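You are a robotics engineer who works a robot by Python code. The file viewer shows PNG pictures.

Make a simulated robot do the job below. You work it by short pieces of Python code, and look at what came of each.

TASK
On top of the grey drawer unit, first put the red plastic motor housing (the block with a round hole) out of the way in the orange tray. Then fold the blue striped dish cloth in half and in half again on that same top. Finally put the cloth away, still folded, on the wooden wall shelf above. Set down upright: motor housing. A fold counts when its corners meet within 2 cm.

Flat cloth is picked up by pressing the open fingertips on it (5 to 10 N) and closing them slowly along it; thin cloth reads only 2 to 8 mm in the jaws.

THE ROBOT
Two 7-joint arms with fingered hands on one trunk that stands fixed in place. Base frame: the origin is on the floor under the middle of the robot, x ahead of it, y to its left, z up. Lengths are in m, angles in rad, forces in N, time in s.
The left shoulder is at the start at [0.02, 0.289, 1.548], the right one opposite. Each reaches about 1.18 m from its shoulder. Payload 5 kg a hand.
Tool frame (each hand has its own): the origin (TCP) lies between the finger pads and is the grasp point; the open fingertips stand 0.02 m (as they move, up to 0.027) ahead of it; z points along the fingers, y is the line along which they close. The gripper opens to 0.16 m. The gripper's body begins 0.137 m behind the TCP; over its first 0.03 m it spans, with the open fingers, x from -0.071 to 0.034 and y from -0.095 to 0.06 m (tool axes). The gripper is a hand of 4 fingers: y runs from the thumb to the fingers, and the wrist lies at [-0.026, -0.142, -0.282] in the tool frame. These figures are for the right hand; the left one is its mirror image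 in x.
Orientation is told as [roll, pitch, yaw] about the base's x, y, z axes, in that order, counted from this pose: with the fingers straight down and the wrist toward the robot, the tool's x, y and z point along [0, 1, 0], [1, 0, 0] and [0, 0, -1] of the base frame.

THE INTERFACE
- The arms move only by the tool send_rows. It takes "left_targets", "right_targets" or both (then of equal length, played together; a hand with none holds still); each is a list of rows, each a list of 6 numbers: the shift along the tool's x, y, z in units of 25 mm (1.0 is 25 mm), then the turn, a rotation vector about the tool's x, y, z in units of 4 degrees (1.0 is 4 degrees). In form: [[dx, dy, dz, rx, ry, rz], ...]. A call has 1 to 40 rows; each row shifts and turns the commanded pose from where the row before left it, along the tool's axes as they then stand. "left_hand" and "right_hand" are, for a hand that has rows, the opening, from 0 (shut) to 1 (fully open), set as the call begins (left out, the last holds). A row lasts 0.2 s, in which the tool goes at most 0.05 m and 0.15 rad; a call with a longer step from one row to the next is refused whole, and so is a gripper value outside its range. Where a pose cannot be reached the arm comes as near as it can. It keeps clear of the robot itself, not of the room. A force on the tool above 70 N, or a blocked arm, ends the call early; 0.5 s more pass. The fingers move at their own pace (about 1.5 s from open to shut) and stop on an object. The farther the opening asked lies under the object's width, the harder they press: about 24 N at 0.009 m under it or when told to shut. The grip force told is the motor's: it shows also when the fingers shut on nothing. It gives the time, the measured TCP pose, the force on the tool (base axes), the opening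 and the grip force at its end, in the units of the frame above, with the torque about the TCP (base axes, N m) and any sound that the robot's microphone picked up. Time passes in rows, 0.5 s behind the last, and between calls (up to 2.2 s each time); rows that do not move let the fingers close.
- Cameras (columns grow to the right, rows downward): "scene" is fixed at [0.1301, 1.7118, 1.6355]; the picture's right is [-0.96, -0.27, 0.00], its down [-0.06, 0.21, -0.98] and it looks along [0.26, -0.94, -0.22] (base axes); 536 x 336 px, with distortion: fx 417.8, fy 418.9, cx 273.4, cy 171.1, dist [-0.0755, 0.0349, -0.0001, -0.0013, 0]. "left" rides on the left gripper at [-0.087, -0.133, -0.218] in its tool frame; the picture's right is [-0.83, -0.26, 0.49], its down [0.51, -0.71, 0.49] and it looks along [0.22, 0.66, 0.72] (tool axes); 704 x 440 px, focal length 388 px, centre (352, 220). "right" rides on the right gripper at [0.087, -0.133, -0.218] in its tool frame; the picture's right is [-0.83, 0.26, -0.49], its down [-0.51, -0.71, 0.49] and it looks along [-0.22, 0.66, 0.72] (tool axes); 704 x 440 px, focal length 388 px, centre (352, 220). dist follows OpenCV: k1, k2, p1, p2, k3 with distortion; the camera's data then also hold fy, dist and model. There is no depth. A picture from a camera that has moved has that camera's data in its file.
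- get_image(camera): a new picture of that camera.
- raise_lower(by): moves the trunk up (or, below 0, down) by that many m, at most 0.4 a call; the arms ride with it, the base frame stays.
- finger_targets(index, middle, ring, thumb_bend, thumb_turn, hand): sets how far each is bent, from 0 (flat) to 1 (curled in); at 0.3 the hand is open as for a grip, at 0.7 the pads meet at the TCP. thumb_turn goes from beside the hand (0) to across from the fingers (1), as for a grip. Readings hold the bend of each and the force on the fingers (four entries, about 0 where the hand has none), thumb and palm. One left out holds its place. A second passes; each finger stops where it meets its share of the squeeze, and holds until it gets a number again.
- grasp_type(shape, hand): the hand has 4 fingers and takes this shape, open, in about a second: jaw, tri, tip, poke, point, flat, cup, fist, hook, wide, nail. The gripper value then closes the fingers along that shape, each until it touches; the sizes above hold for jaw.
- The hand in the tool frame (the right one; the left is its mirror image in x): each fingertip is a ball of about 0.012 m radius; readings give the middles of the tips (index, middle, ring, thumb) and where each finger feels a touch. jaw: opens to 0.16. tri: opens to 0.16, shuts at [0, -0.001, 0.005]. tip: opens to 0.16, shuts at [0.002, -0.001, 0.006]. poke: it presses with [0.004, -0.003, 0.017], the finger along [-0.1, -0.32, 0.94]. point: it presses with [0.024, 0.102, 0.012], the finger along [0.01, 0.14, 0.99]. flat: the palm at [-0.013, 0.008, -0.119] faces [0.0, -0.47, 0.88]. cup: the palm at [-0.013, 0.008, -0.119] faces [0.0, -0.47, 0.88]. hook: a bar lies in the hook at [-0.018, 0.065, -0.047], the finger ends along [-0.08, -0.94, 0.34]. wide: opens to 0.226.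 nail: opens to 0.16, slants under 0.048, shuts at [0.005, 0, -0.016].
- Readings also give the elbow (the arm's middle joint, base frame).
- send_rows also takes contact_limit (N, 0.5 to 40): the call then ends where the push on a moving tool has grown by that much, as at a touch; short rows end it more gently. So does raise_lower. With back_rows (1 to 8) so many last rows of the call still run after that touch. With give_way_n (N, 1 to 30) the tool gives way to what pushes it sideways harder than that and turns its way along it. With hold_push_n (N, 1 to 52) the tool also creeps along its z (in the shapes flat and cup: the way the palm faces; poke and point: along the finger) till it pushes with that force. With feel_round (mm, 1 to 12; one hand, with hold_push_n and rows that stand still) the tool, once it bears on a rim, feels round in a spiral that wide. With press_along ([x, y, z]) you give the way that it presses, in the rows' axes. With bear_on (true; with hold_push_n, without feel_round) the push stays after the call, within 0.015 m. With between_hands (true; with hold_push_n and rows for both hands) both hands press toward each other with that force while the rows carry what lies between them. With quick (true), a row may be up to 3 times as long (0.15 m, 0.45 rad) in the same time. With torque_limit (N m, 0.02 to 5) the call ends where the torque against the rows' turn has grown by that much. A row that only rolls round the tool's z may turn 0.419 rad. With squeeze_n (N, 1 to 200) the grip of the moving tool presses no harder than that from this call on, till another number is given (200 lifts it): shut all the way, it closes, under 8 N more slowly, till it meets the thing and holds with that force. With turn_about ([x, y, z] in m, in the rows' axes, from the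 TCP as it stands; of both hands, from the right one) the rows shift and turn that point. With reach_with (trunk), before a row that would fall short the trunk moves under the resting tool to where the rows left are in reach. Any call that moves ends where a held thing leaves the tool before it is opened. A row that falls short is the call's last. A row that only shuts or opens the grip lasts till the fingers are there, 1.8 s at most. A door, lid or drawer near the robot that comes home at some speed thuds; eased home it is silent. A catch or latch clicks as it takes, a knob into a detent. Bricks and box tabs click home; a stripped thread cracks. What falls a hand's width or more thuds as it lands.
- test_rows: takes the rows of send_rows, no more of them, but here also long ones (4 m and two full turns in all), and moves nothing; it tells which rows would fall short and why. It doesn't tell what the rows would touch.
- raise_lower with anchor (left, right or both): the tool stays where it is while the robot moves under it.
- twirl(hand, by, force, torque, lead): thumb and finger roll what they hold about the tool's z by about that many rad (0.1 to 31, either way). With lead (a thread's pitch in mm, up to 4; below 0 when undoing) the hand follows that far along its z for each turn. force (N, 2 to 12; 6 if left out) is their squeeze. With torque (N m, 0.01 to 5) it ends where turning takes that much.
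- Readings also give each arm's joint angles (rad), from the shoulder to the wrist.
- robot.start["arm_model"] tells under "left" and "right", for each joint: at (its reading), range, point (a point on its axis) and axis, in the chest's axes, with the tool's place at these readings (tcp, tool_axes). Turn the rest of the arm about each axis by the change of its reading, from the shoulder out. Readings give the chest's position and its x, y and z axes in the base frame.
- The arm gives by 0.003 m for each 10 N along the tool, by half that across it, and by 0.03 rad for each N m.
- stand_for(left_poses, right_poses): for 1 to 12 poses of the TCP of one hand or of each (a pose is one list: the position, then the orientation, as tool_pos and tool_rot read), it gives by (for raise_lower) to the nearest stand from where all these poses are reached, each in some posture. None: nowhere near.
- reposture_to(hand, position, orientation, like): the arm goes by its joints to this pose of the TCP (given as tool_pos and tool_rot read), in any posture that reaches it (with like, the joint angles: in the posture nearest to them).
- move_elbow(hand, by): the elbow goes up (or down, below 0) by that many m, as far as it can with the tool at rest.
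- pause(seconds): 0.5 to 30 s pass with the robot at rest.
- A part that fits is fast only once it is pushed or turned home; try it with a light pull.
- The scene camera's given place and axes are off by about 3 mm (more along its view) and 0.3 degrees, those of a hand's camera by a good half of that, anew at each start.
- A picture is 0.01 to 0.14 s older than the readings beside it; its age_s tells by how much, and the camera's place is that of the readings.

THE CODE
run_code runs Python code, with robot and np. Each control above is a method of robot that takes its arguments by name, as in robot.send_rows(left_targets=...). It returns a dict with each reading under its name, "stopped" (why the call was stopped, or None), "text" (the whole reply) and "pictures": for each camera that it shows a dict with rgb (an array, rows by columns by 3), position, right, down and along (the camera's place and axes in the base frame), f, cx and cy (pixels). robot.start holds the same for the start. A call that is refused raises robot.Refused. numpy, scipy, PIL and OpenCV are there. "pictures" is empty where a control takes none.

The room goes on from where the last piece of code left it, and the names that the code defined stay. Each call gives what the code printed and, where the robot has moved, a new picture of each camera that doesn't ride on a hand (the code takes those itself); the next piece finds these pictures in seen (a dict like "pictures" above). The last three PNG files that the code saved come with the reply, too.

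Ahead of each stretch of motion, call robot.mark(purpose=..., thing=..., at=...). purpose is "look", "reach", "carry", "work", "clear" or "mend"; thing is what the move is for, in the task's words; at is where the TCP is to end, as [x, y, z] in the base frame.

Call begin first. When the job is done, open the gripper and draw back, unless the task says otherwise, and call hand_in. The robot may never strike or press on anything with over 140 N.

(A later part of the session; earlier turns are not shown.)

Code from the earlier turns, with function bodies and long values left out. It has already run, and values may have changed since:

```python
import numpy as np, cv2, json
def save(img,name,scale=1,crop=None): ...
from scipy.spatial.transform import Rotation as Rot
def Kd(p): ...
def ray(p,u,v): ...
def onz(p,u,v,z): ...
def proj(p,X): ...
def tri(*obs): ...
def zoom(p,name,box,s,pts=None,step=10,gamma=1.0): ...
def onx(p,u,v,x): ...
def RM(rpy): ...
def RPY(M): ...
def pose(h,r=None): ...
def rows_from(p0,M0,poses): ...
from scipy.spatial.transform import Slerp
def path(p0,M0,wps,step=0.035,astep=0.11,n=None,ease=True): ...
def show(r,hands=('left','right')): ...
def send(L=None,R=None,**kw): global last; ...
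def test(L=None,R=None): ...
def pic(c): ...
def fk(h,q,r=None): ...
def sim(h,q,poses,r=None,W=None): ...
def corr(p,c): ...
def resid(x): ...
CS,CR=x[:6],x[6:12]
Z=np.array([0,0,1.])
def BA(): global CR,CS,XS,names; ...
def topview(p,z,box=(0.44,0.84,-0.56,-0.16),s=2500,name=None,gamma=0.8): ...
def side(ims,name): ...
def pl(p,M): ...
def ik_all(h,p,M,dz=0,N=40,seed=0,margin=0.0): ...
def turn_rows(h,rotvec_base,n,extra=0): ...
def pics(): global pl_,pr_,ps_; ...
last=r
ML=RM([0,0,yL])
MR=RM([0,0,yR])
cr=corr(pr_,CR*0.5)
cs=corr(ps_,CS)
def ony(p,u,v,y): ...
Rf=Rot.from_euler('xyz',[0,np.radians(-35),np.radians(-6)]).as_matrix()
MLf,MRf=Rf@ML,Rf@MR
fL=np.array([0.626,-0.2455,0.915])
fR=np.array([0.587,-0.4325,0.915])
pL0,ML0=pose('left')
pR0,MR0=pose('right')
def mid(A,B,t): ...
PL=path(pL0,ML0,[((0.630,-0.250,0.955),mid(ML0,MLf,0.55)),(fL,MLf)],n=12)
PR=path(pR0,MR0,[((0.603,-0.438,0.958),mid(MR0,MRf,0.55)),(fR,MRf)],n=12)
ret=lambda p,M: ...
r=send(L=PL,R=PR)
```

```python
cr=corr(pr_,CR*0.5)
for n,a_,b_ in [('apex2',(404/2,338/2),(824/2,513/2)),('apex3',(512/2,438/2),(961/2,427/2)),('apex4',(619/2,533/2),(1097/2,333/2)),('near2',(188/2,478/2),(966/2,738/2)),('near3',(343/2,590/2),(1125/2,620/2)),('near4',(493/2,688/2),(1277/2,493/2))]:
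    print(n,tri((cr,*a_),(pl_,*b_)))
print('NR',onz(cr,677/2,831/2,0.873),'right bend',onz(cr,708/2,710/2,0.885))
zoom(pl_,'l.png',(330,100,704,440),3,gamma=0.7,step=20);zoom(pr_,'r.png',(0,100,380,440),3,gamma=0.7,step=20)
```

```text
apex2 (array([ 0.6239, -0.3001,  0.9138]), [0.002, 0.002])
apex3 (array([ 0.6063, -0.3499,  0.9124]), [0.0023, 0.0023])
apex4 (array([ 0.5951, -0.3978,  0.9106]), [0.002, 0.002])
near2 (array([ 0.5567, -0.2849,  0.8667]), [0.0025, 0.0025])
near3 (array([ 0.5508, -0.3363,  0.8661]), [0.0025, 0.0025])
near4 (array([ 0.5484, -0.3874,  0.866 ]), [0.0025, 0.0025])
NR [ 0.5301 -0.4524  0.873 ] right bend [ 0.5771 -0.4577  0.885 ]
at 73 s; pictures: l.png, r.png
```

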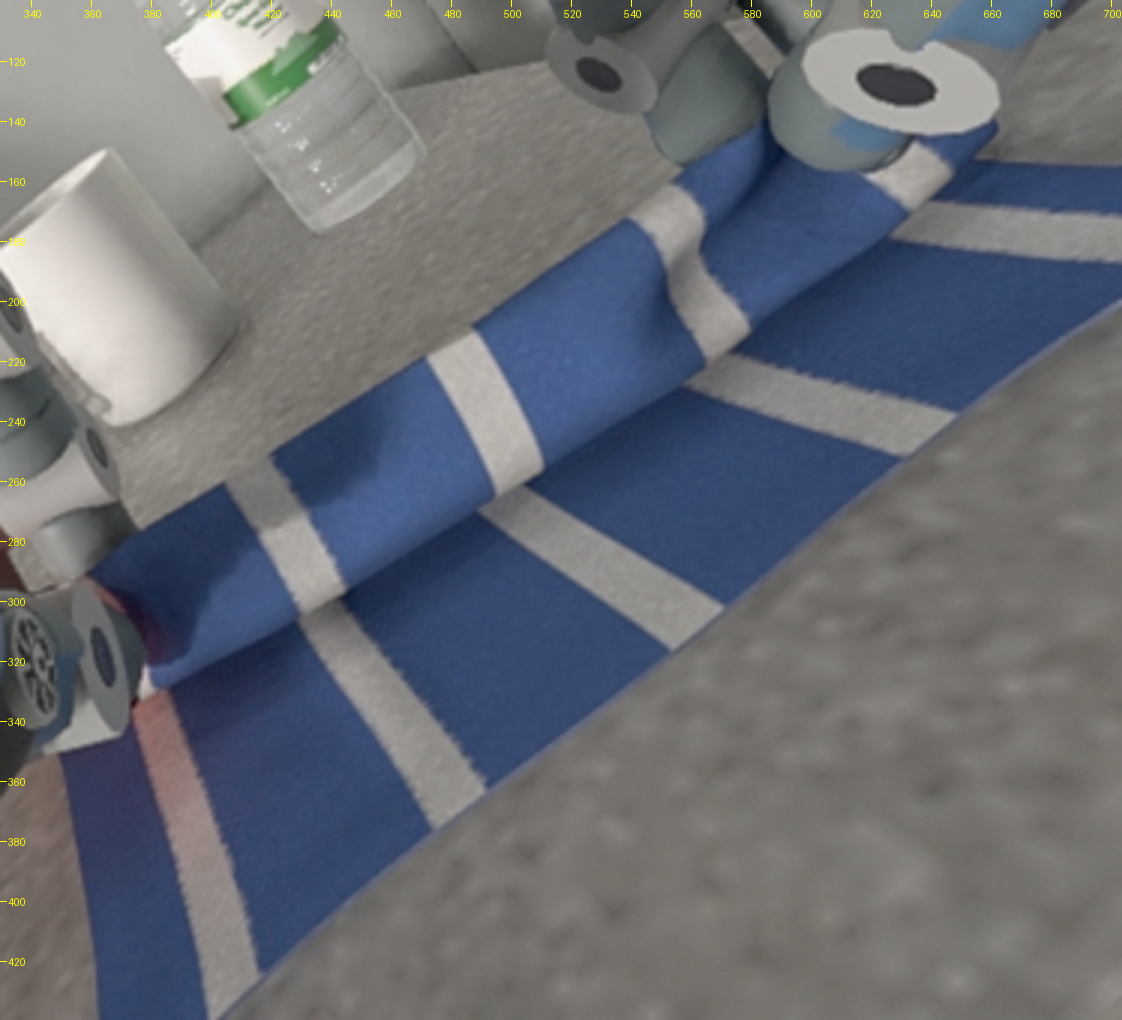

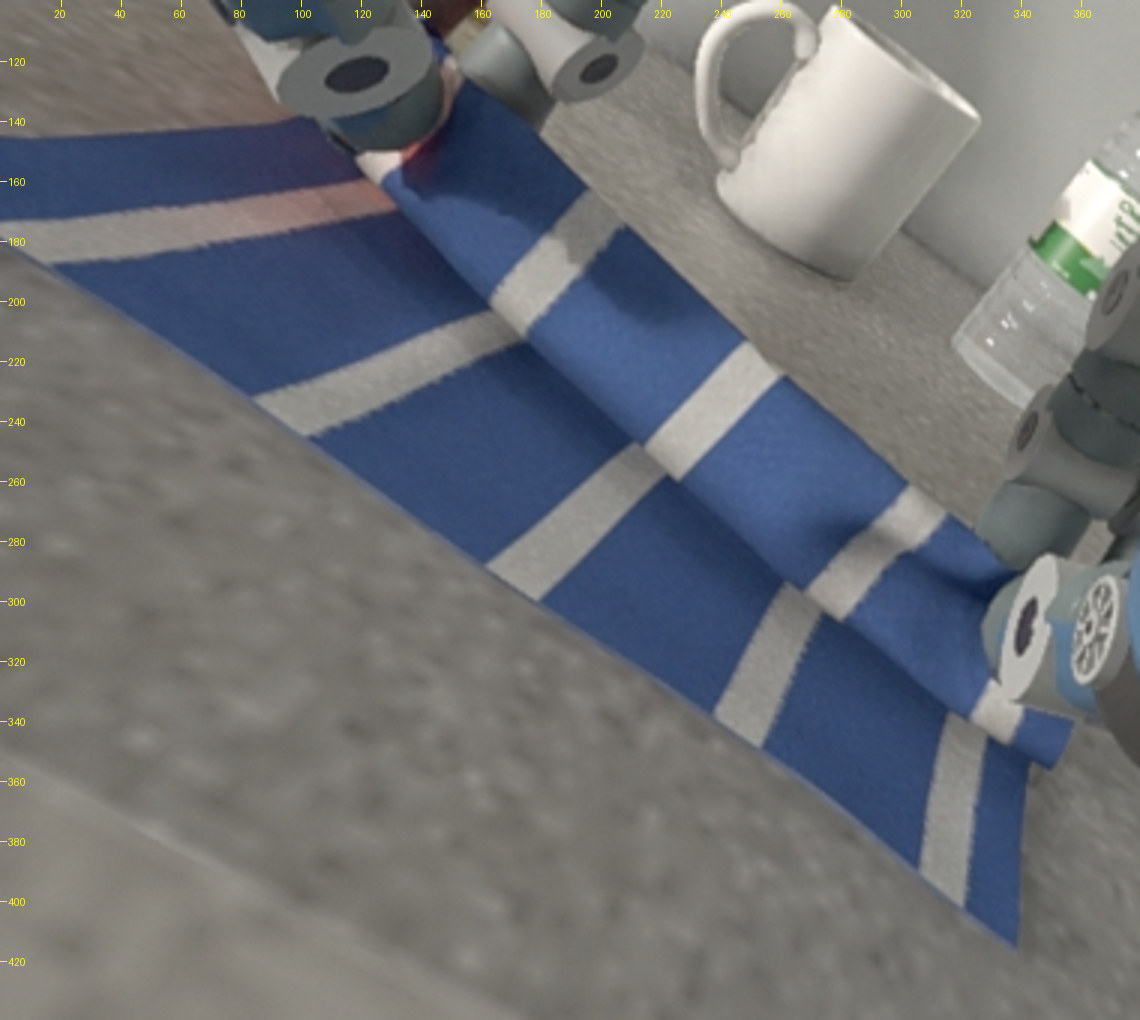

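```python
pL0,ML0=pose('left');pR0,MR0=pose('right')
robot.mark(purpose='clear',thing='blue striped dish cloth',at=list(pR0+[-0.004,0.002,0.012]))
dd=[(0,0.001,0.003),(-0.002,0.002,0.008),(-0.004,0.002,0.012)]
r=send(L=[(pL0+d,ML0) for d in dd],R=[(pR0+d,MR0) for d in dd],left_hand=0.25,right_hand=0.25)
pics();zoom(ps_,'s.png',(255,185,335,255),12,gamma=0.75)
```

```text
t 74.5 stopped: None
left pos [0.6204, -0.2442, 0.9273] rot [0.136, -0.589, -0.355] F [0.3, 0.6, -0.2] T [0.0, 0.02, 0.04] w 0.041 grip 0.1 ff [0.0, 0.1, 0.0, 0.1, 0.2, 0.1] elbow [0.4345, 0.1113, 1.3902]
right pos [0.5834, -0.4309, 0.9252] rot [-0.11, -0.61, 0.086] F [0.3, 0.0, -0.3] T [0.01, -0.03, 0.01] w 0.0405 grip 0.0 ff [0.0, 0.0, 0.0, 0.0, 0.0, 0.0] elbow [0.4302, -0.4524, 1.4742]
  > left joints allow a turn about the tool's z of: [0.175, -1.222]
  > right joints allow a turn about the tool's z of: [5.061, -3.665]
at 74 s; pictures: scene, l.png, r.png, s.png
```

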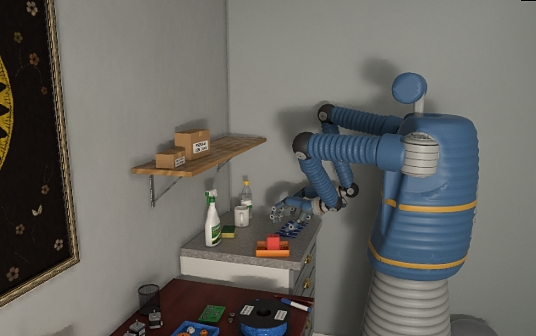

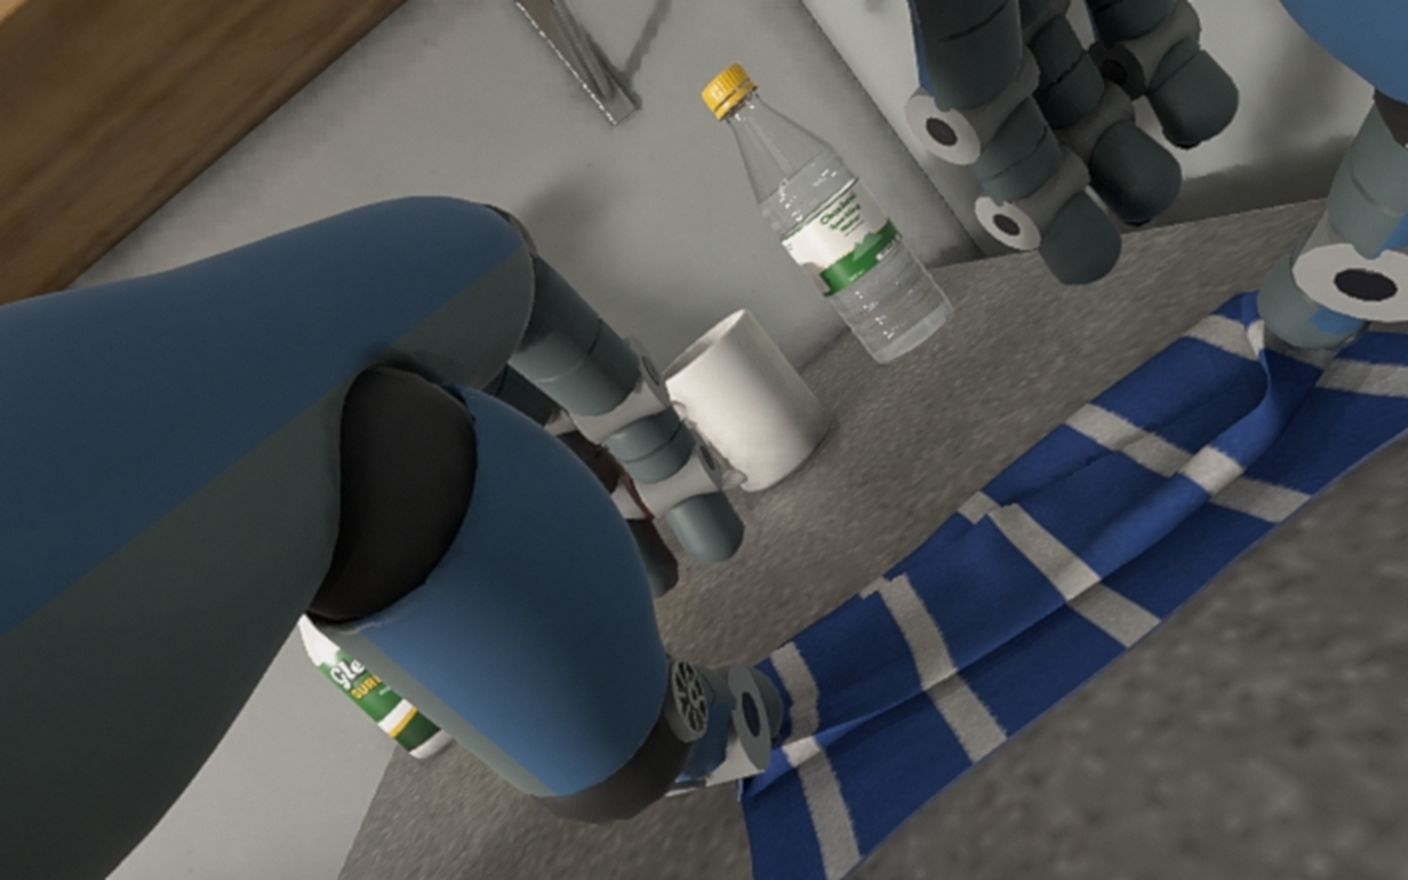

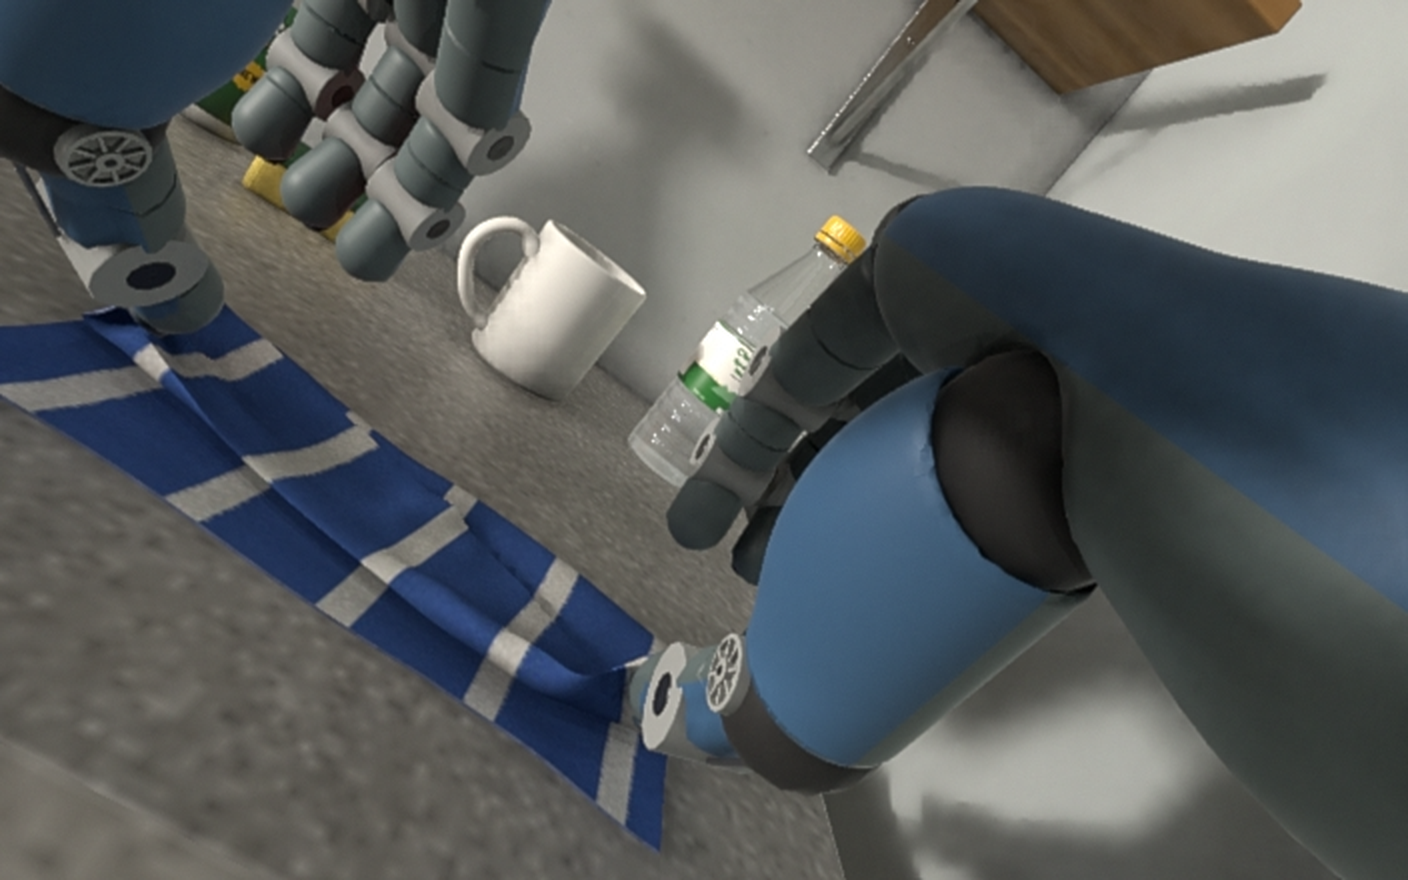

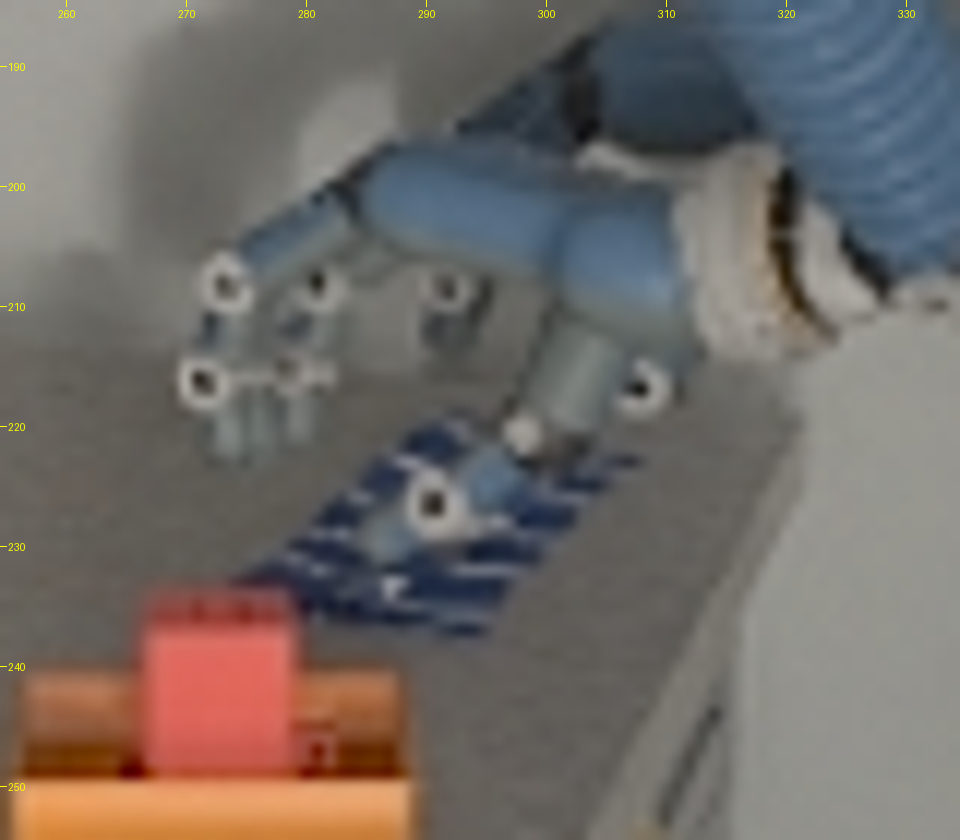

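```python
cr=corr(pr_,CR*0.5)
zoom(pl_,'l.png',(350,130,704,440),4,gamma=0.6,step=20);zoom(pr_,'r.png',(0,130,354,440),4,gamma=0.6,step=20)
side([topview(pl_,0.876,box=(0.50,0.72,-0.50,-0.18),s=2500,gamma=0.65),topview(cr,0.876,box=(0.50,0.72,-0.50,-0.18),s=2500,gamma=0.65)],'t.png')
```

```text
at 74 s; pictures: l.png, r.png, t.png
```

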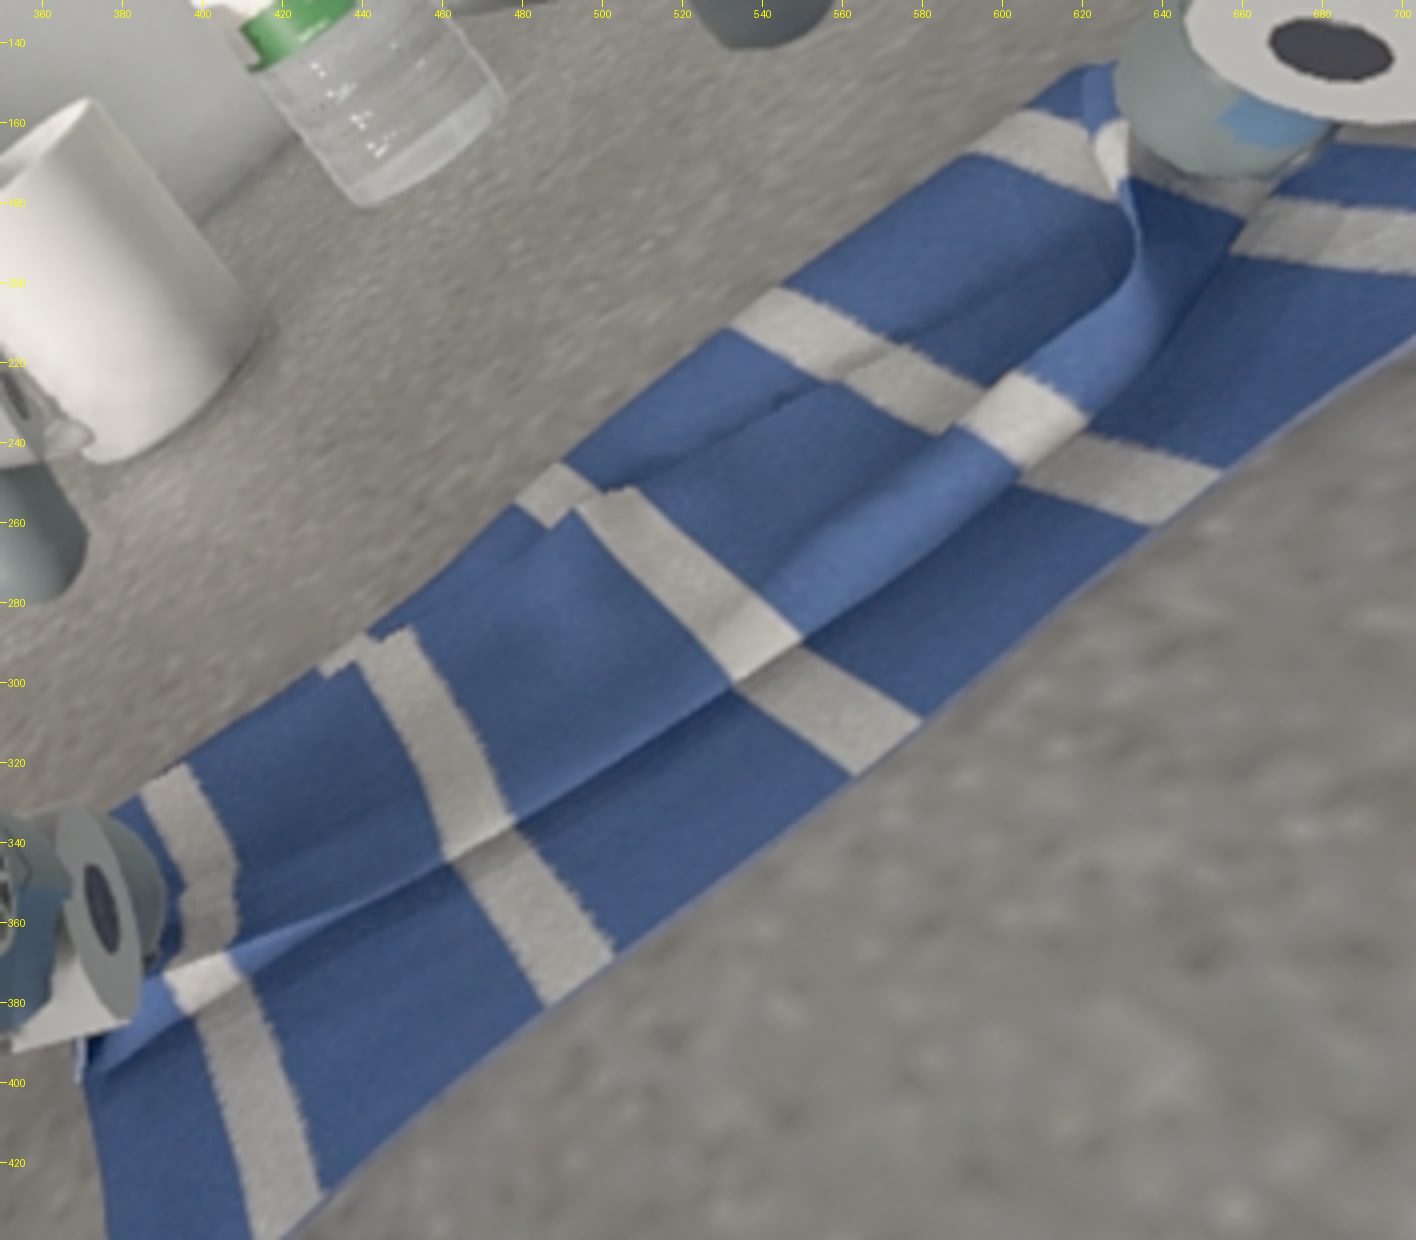

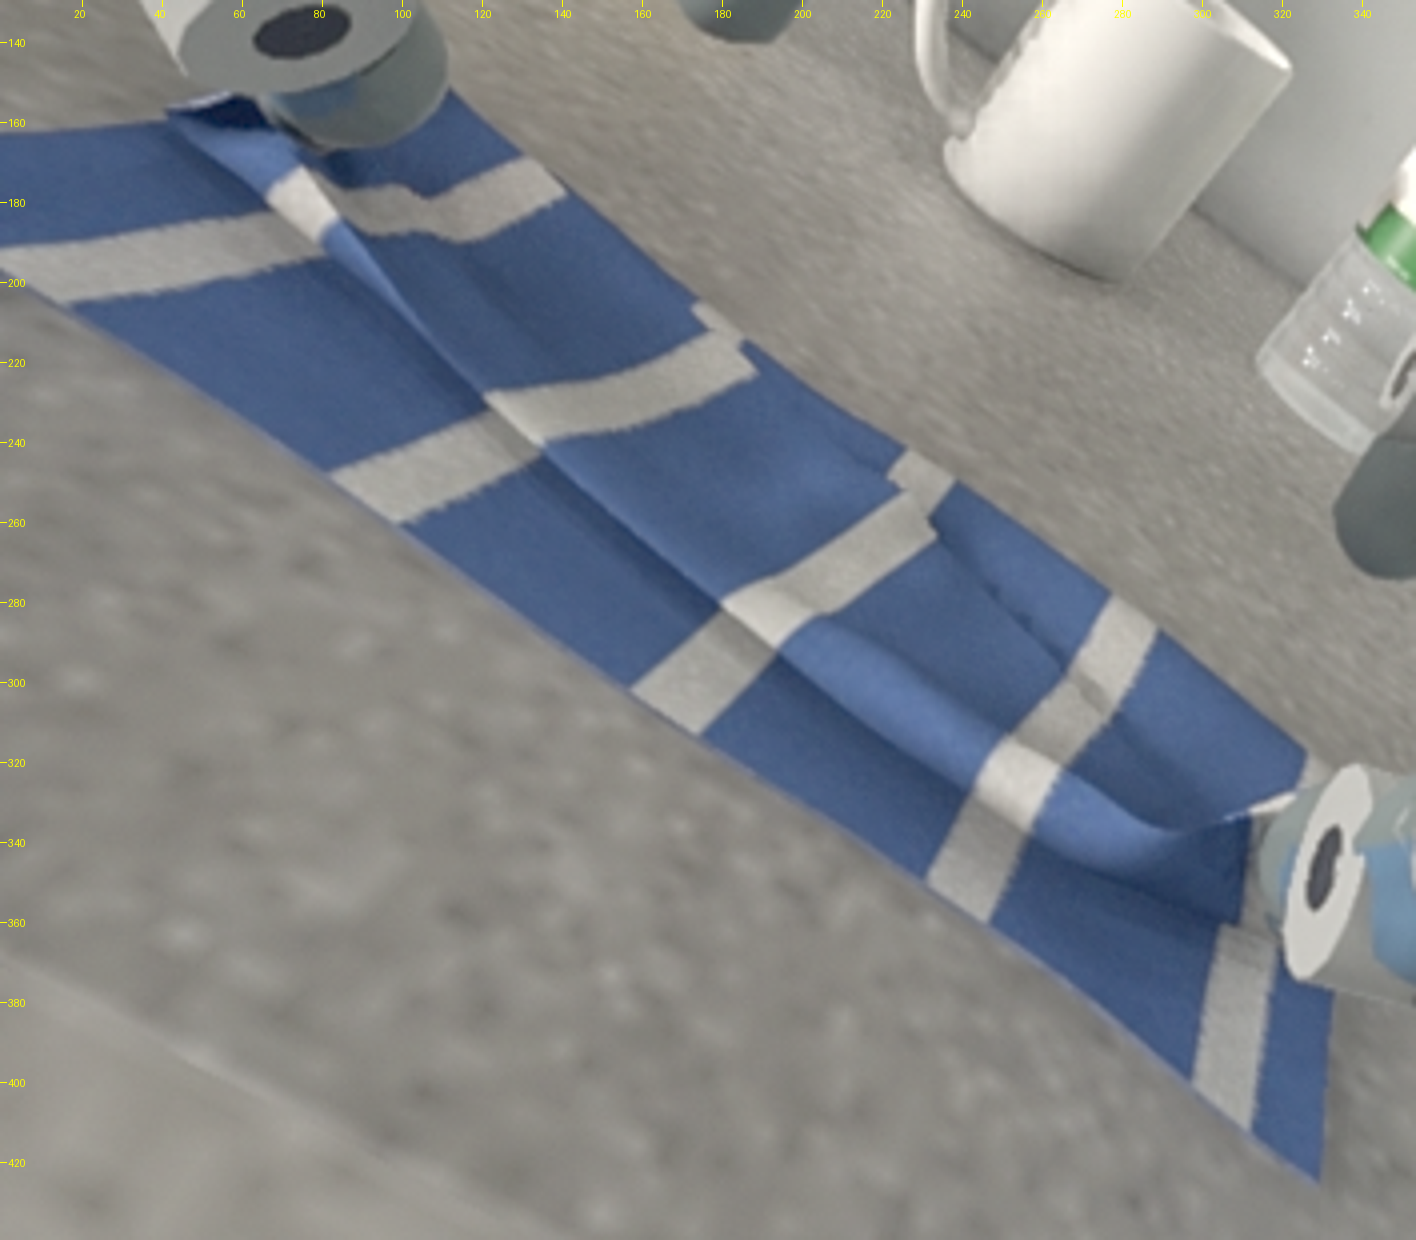

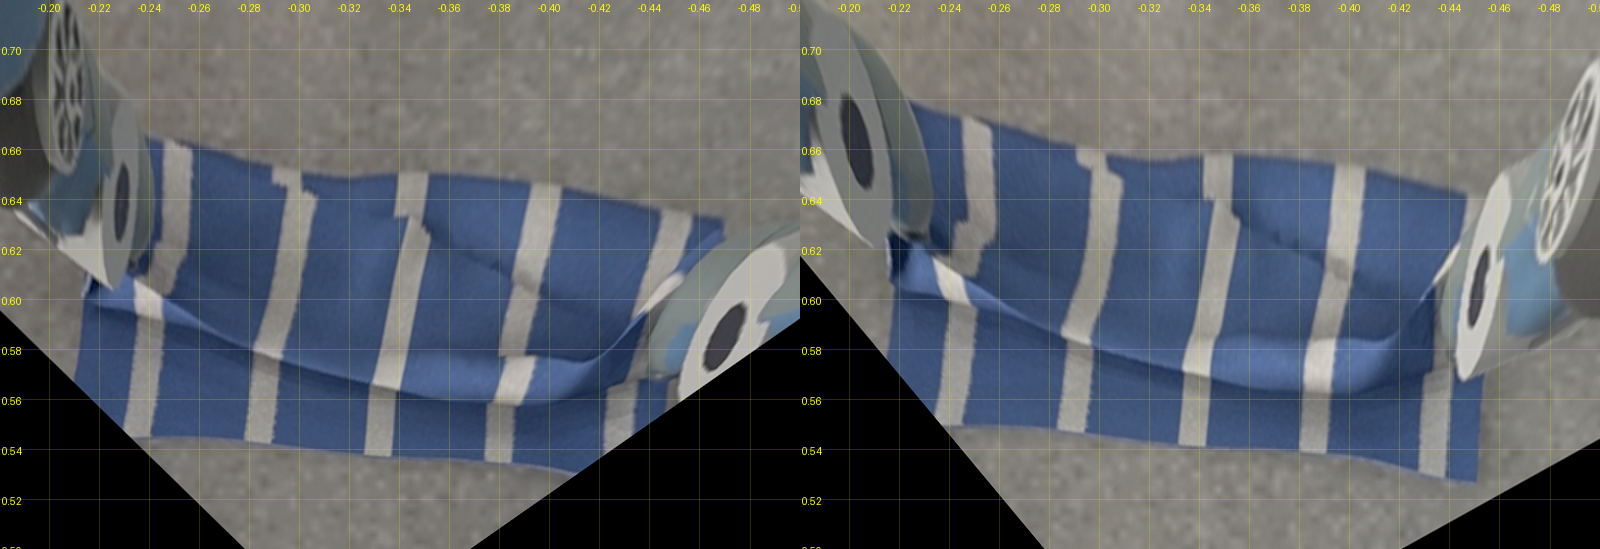

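```python
def T2(n,a_,b_): 
    X,e=tri((cr,*a_),(pl_,*b_));print(n,X,e);return X
T2('near s1',(6,200),(421,434));T2('near s2',(90,254),(495,375));T2('near s3',(165,307),(572,316));T2('near s4',(238,354),(647,254))
T2('apex s1',(73,182),(403,379));T2('apex s2',(128,234),(470,340));T2('apex s3',(187,286),(542,294));T2('apex s4',(254,327),(605,234));T2('apex s5',(317,331),(627.5,167))
T2('Tedge s1',(136,173),(390,324));T2('Tedge s2',(182,216),(446,291));T2('Tedge s3',(229,258),(501,254));T2('Tedge s4',(272,302),(566,220))
T2('fold s2',(179,209),(435,292));T2('fold s3',(232,245),(484,250));T2('fold s4',(283,282),(538,206))
for h in ('left','right'):
    p,M=pose(h);print(h,np.array(last[h+'_fingertips'])@M.T+p)
```

```text
near s1 [ 0.5644 -0.2313  0.8639] [0.0019, 0.0019]
near s2 [ 0.557  -0.2845  0.867 ] [0.0023, 0.0023]
near s3 [ 0.5491 -0.3355  0.8687] [0.002, 0.002]
near s4 [ 0.5446 -0.3853  0.8702] [0.0019, 0.0019]
apex s1 [ 0.6038 -0.2392  0.8724] [0.0029, 0.0029]
apex s2 [ 0.5881 -0.2884  0.8716] [0.0025, 0.0025]
apex s3 [ 0.5752 -0.3379  0.8711] [0.002, 0.002]
apex s4 [ 0.5716 -0.3882  0.8746] [0.0012, 0.0012]
apex s5 [ 0.5755 -0.4246  0.8949] [0.001, 0.001]
Tedge s1 [ 0.663  -0.2518  0.8773] [0.002, 0.002]
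Tedge s2 [ 0.6435 -0.3019  0.8772] [0.0022, 0.0022]
Tedge s3 [ 0.6349 -0.3502  0.8741] [0.0017, 0.0017]
Tedge s4 [ 0.6143 -0.3953  0.8728] [0.0022, 0.0022]
fold s2 [ 0.6547 -0.2956  0.8761] [0.0017, 0.0017]
fold s3 [ 0.6514 -0.3462  0.8771] [0.0018, 0.0018]
fold s4 [ 0.6421 -0.3976  0.8794] [0.0015, 0.0015]
left [[ 0.6454 -0.2637  0.9385]
 [ 0.6535 -0.2356  0.9426]
 [ 0.6587 -0.2082  0.9507]
 [ 0.5957 -0.2349  0.9053]]
right [[ 0.6126 -0.4189  0.9374]
 [ 0.6132 -0.4482  0.9408]
 [ 0.6114 -0.4765  0.9489]
 [ 0.5585 -0.4338  0.9017]]
at 74 s; pictures: none, as the robot has not moved
```

```python
MR=RM([0,0,np.radians(6)]);ML=Rot.from_euler('z',np.radians(-18)).as_matrix()@RM([0,np.radians(7),0])
gR=np.array([0.590,-0.433,0.8995]);gL=np.array([0.604,-0.249,0.914])
pL0,ML0=pose('left');pR0,MR0=pose('right')
th=np.array(last['right_fingertips'][3]);t0=pR0+MR0@th;t1_=gR+MR@th
ts=[0.04,0.13,0.26,0.41,0.56,0.71,0.85,0.95,1.0]
PR=[((t0+(t1_-t0)*t)-mid(MR0,MR,t)@th,mid(MR0,MR,t)) for t in ts]
PL=[(pL0+(gL-pL0)*t+Z*0.006*np.sin(np.pi*t),mid(ML0,ML,t)) for t in ts]
test(L=PL,R=PR)
robot.mark(purpose='mend',thing='blue striped dish cloth',at=list(gR))
r=send(L=PL,R=PR)
pics();zoom(pl_,'l.png',(300,100,704,440),3,gamma=0.6,step=20);zoom(pr_,'r.png',(0,100,404,440),3,gamma=0.6,step=20)
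```

```text
every row is in reach
left fingertips at the last pose, as now bent (base frame): [[0.632, -0.268, 0.904], [0.641, -0.241, 0.904], [0.652, -0.214, 0.91], [0.573, -0.239, 0.913]]
right fingertips at the last pose, as now bent (base frame): [[0.621, -0.42, 0.893], [0.624, -0.449, 0.893], [0.628, -0.477, 0.899], [0.556, -0.437, 0.895]]
t 77.4 stopped: None
left pos [0.6056, -0.2502, 0.9137] rot [-0.001, 0.114, -0.316] F [0.1, 0.5, 0.8] T [-0.02, -0.01, -0.01] w 0.0417 grip 0.0 ff [0.0, 0.0, 0.0, 0.1, 0.0, 0.0] elbow [0.4494, 0.1638, 1.4311]
right pos [0.5897, -0.4326, 0.8985] rot [-0.004, 0.005, 0.106] F [-0.6, -0.1, 0.4] T [-0.01, 0.0, -0.03] w 0.0409 grip 0.0 ff [0.0, 0.0, 0.0, 0.0, 0.0, 0.1] elbow [0.4047, -0.4053, 1.5962]
  > left joints allow a turn about the tool's z of: [0.698, -0.873]
  > right joints allow a turn about the tool's z of: [0.873, -3.84]
at 77 s; pictures: scene, l.png, r.png
```

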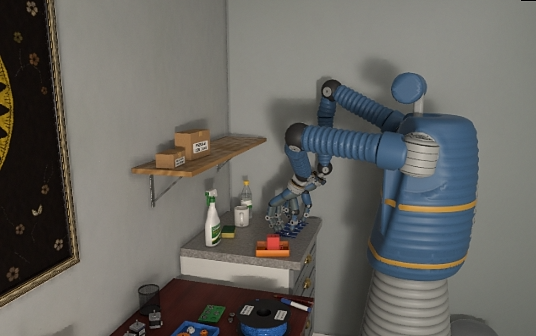

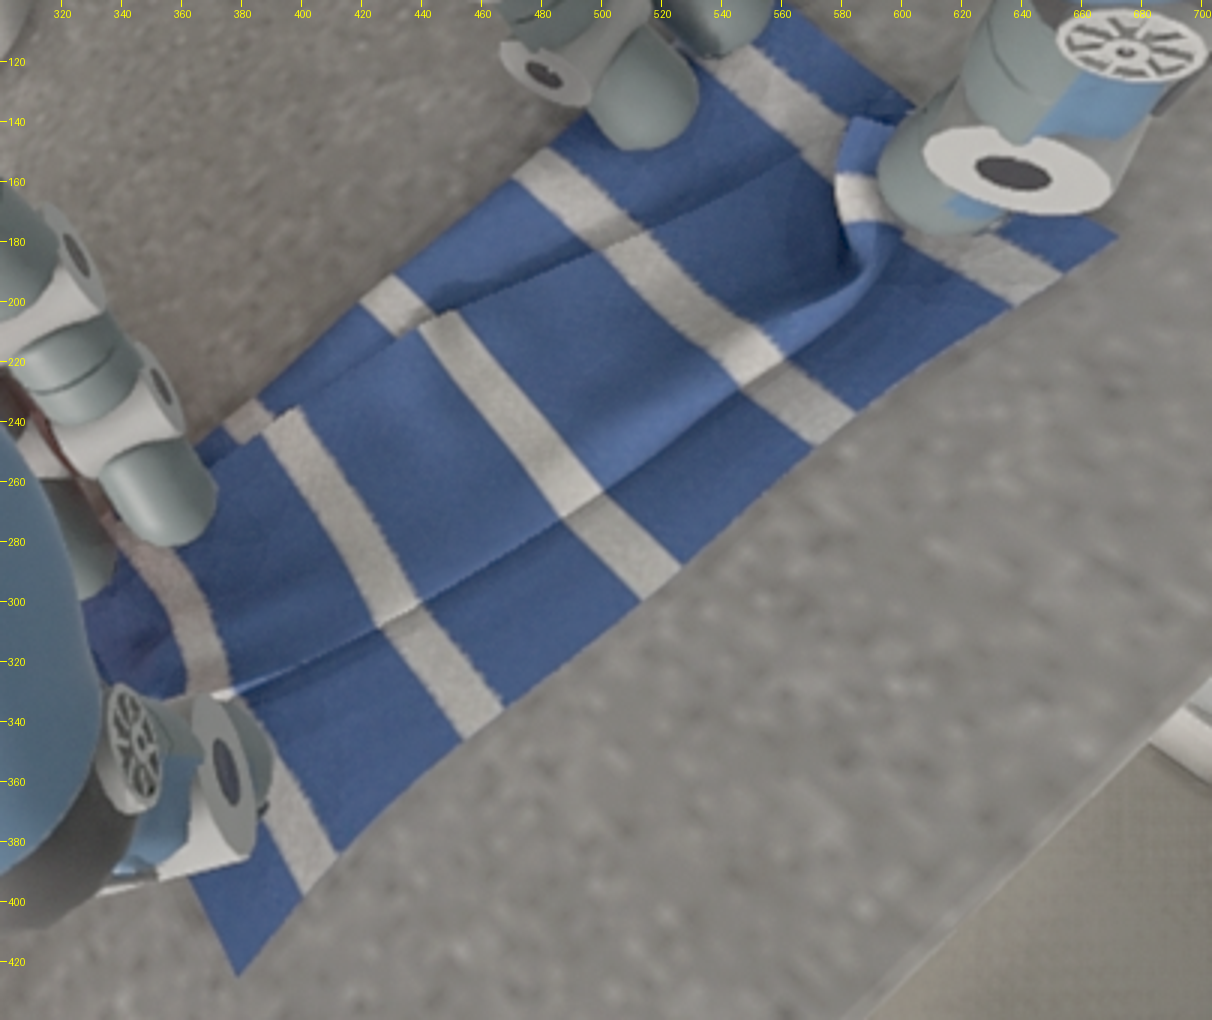

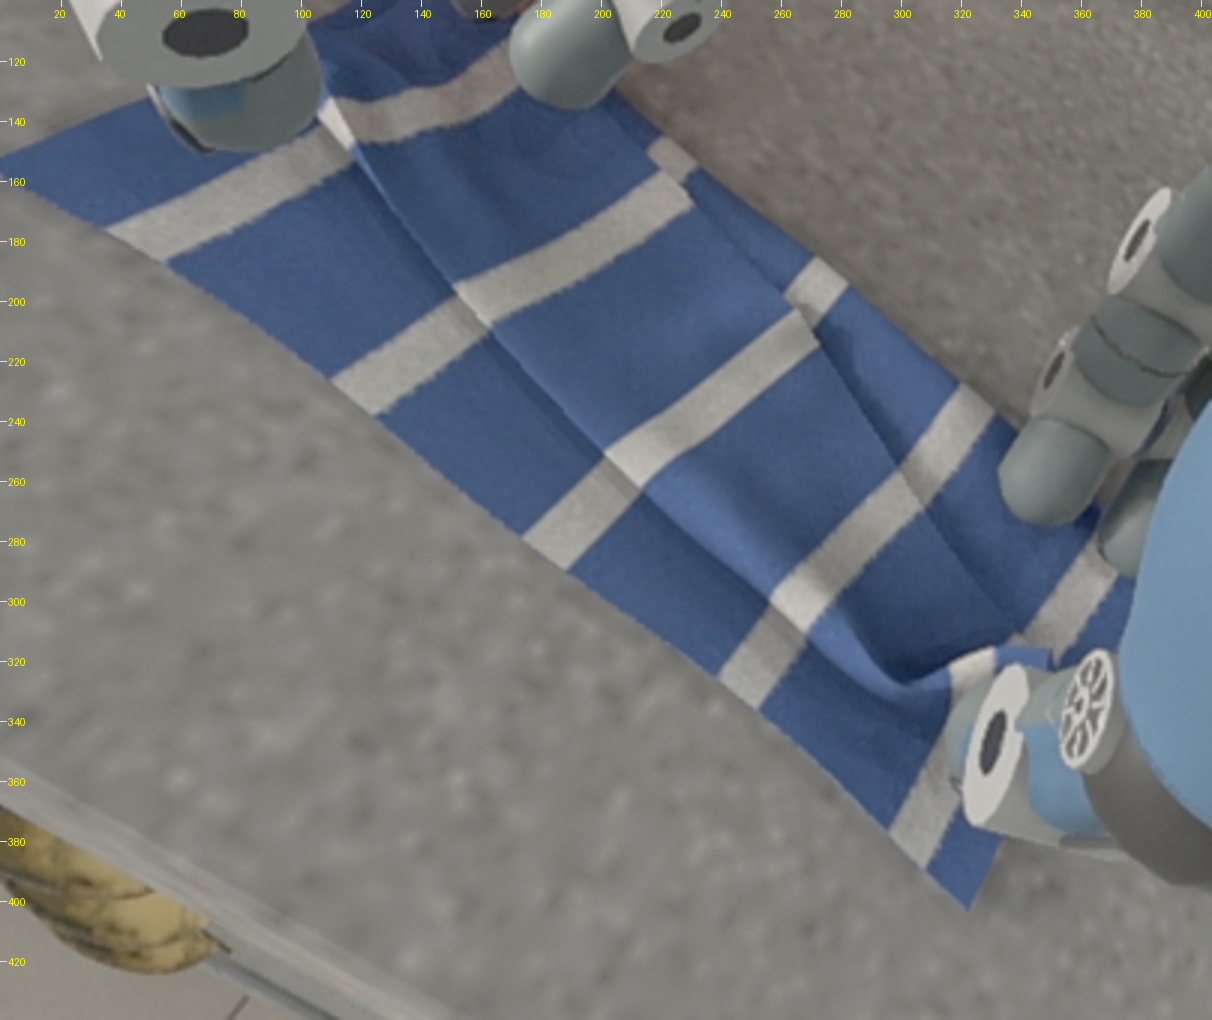

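```python
robot.mark(purpose='mend',thing='blue striped dish cloth',at=list(gR+[-0.008,0,0]))
pR0,MR0=pose('right');pL0,ML0=pose('left')
r=send(R=[(pR0+[-0.008*t,0,-0.001*t],MR0) for t in (0.4,0.8,1,1,1)],L=[(pL0+[0.001*t,0,-0.009*t],ML0) for t in (0.3,0.6,0.85,1,1)],right_hand=0)
print(r['right_fingertips'])
r=robot.send_rows(left_targets=[[0]*6]*7,hold_push_n=3);last=r;show(r);print(r['left_fingertips'])
pics();zoom(pl_,'l.png',(300,100,704,440),3,gamma=0.6,step=20);zoom(pr_,'r.png',(0,100,404,440),3,gamma=0.6,step=20)
```

```text
t 79.7 stopped: None
left pos [0.6057, -0.25, 0.9051] rot [-0.001, 0.114, -0.316] F [-0.6, 0.3, 0.4] T [-0.02, -0.01, 0.03] w 0.0417 grip 0.0 ff [0.1, 0.0, 0.1, 0.0, 0.0, 0.1] elbow [0.4491, 0.1642, 1.4242]
right pos [0.58, -0.4333, 0.8991] rot [-0.004, 0.005, 0.106] F [-0.8, 0.4, -0.2] T [0.03, -0.02, 0.02] w 0.0 grip 23.8 ff [0.0, 0.1, 0.1, 0.0, 0.0, 0.0] elbow [0.4044, -0.4076, 1.5969]
  > left joints allow a turn about the tool's z of: [0.698, -0.873]
  > right joints allow a turn about the tool's z of: [0.873, -3.84]
[[0.0111, 0.006, 0.0066], [-0.0194, 0.0038, 0.0066], [-0.0479, 0.0059, 0.0], [-0.0007, -0.0099, 0.0066]]
t 81.7 stopped: None
left pos [0.6046, -0.2489, 0.8967] rot [-0.001, 0.114, -0.316] F [0.3, 0.4, -0.2] T [0.01, 0.01, -0.02] w 0.0417 grip 0.0 ff [0.0, 0.1, 0.0, 0.1, 0.0, 0.0] elbow [0.4518, 0.1632, 1.4182]
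right pos [0.58, -0.4332, 0.8991] rot [-0.004, 0.005, 0.106] F [-1.0, 0.4, -0.1] T [0.01, 0.0, 0.02] w 0.0 grip 23.6 ff [0.1, 0.1, 0.1, 0.0, 0.0, 0.1] elbow [0.4044, -0.4076, 1.5969]
  > left joints allow a turn about the tool's z of: [0.698, -0.873]
[[-0.0105, 0.0314, 0.0061], [0.019, 0.0318, 0.0055], [0.0475, 0.0325, 0.0], [-0.0004, -0.0342, 0.0036]]
at 82 s; pictures: scene, l.png, r.png
```

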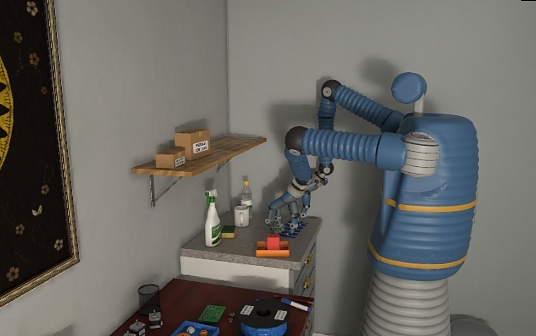

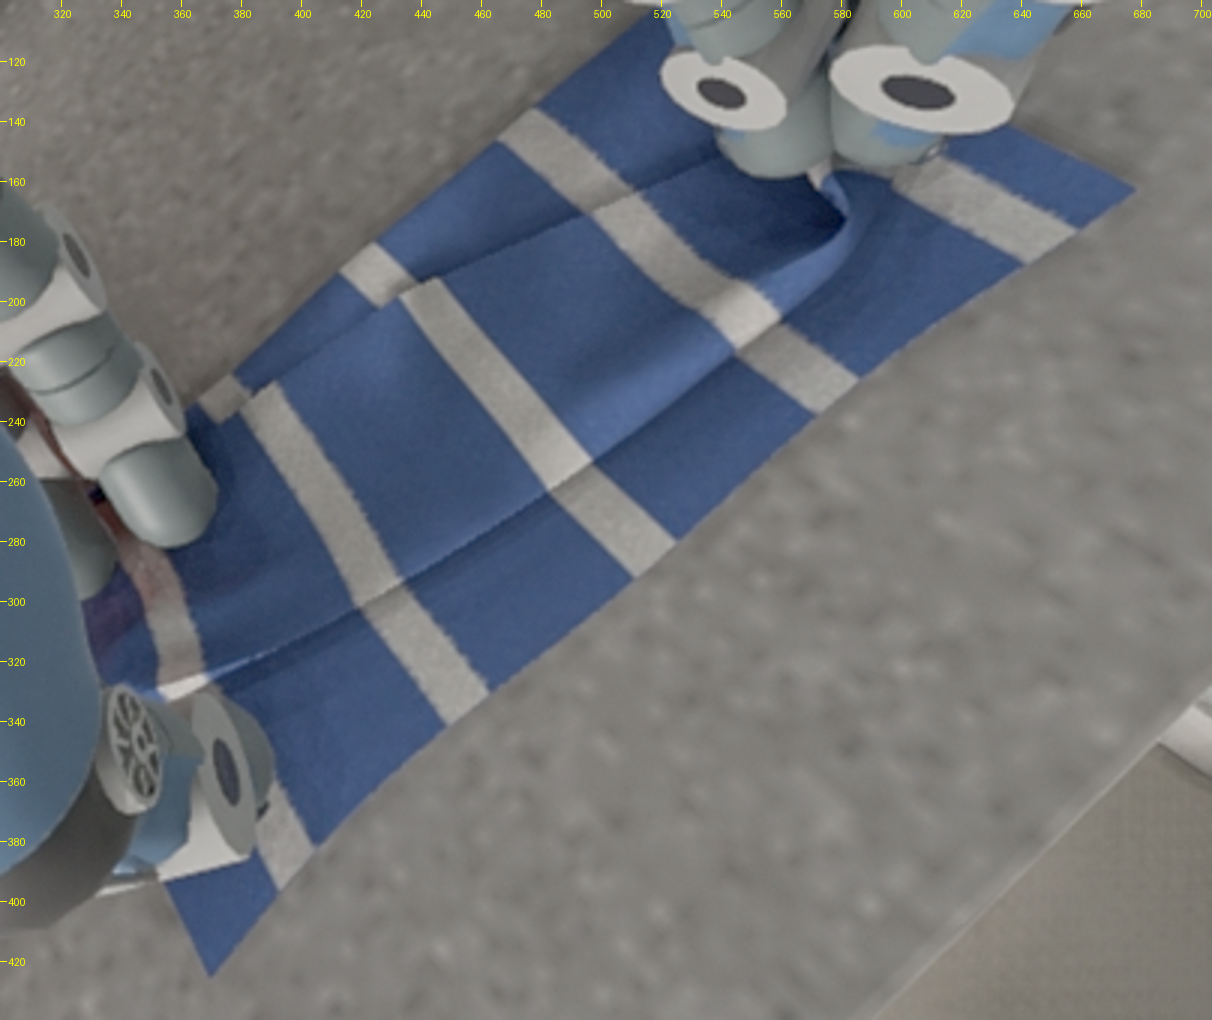

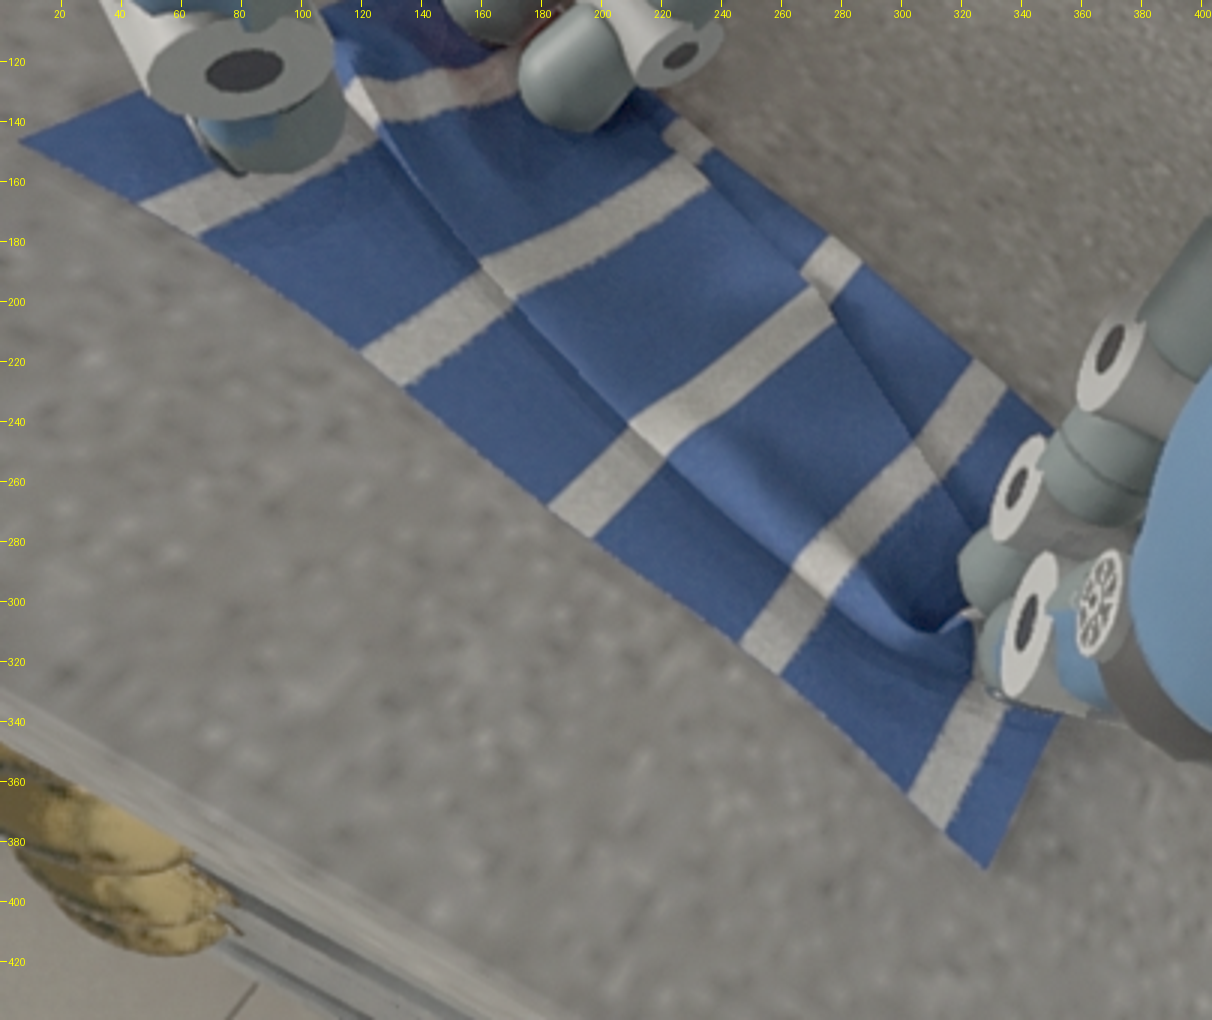

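```python
u=np.array([0.994,-0.108,0])
def shift_rows(h,vecs):
    p,M=pose(h);return [[float(x) for x in M.T@np.array(v)/0.025]+[0,0,0] for v in vecs]
robot.mark(purpose='mend',thing='blue striped dish cloth',at=list(pose('left')[0]+u*0.03))
before=(pl_,pr_)
r=robot.send_rows(left_targets=shift_rows('left',[-Z*0.001,np.zeros(3),np.zeros(3),np.zeros(3)]+[u*0.005]*6),hold_push_n=3);last=r;show(r,['left']);print(r['left_fingertips'])
pics();zoom(pl_,'l.png',(300,100,704,440),3,gamma=0.6,step=20);zoom(pr_,'r.png',(0,60,404,400),3,gamma=0.6,step=20)
bx=(0.50,0.74,-0.50,-0.18)
side([topview(corr(before[1],CR*0.5),0.874,box=bx,gamma=0.65),topview(corr(pr_,CR*0.5),0.874,box=bx,gamma=0.65)],'t.png')
```

```text
t 84.2 stopped: None
left pos [0.6356, -0.2525, 0.8963] rot [-0.003, 0.113, -0.316] F [-1.2, 0.9, 4.9] T [-0.12, -0.07, -0.03] w 0.0418 grip 0.0 ff [0.0, 0.0, 0.1, 0.0, 0.1, 0.1] elbow [0.4474, 0.1543, 1.4105]
  > left joints allow a turn about the tool's z of: [1.571, -0.698]
[[-0.0105, 0.0327, 0.0056], [0.019, 0.0318, 0.0055], [0.0475, 0.0325, 0.0], [-0.0004, -0.0342, 0.0036]]
at 84 s; pictures: scene, l.png, r.png, t.png
```

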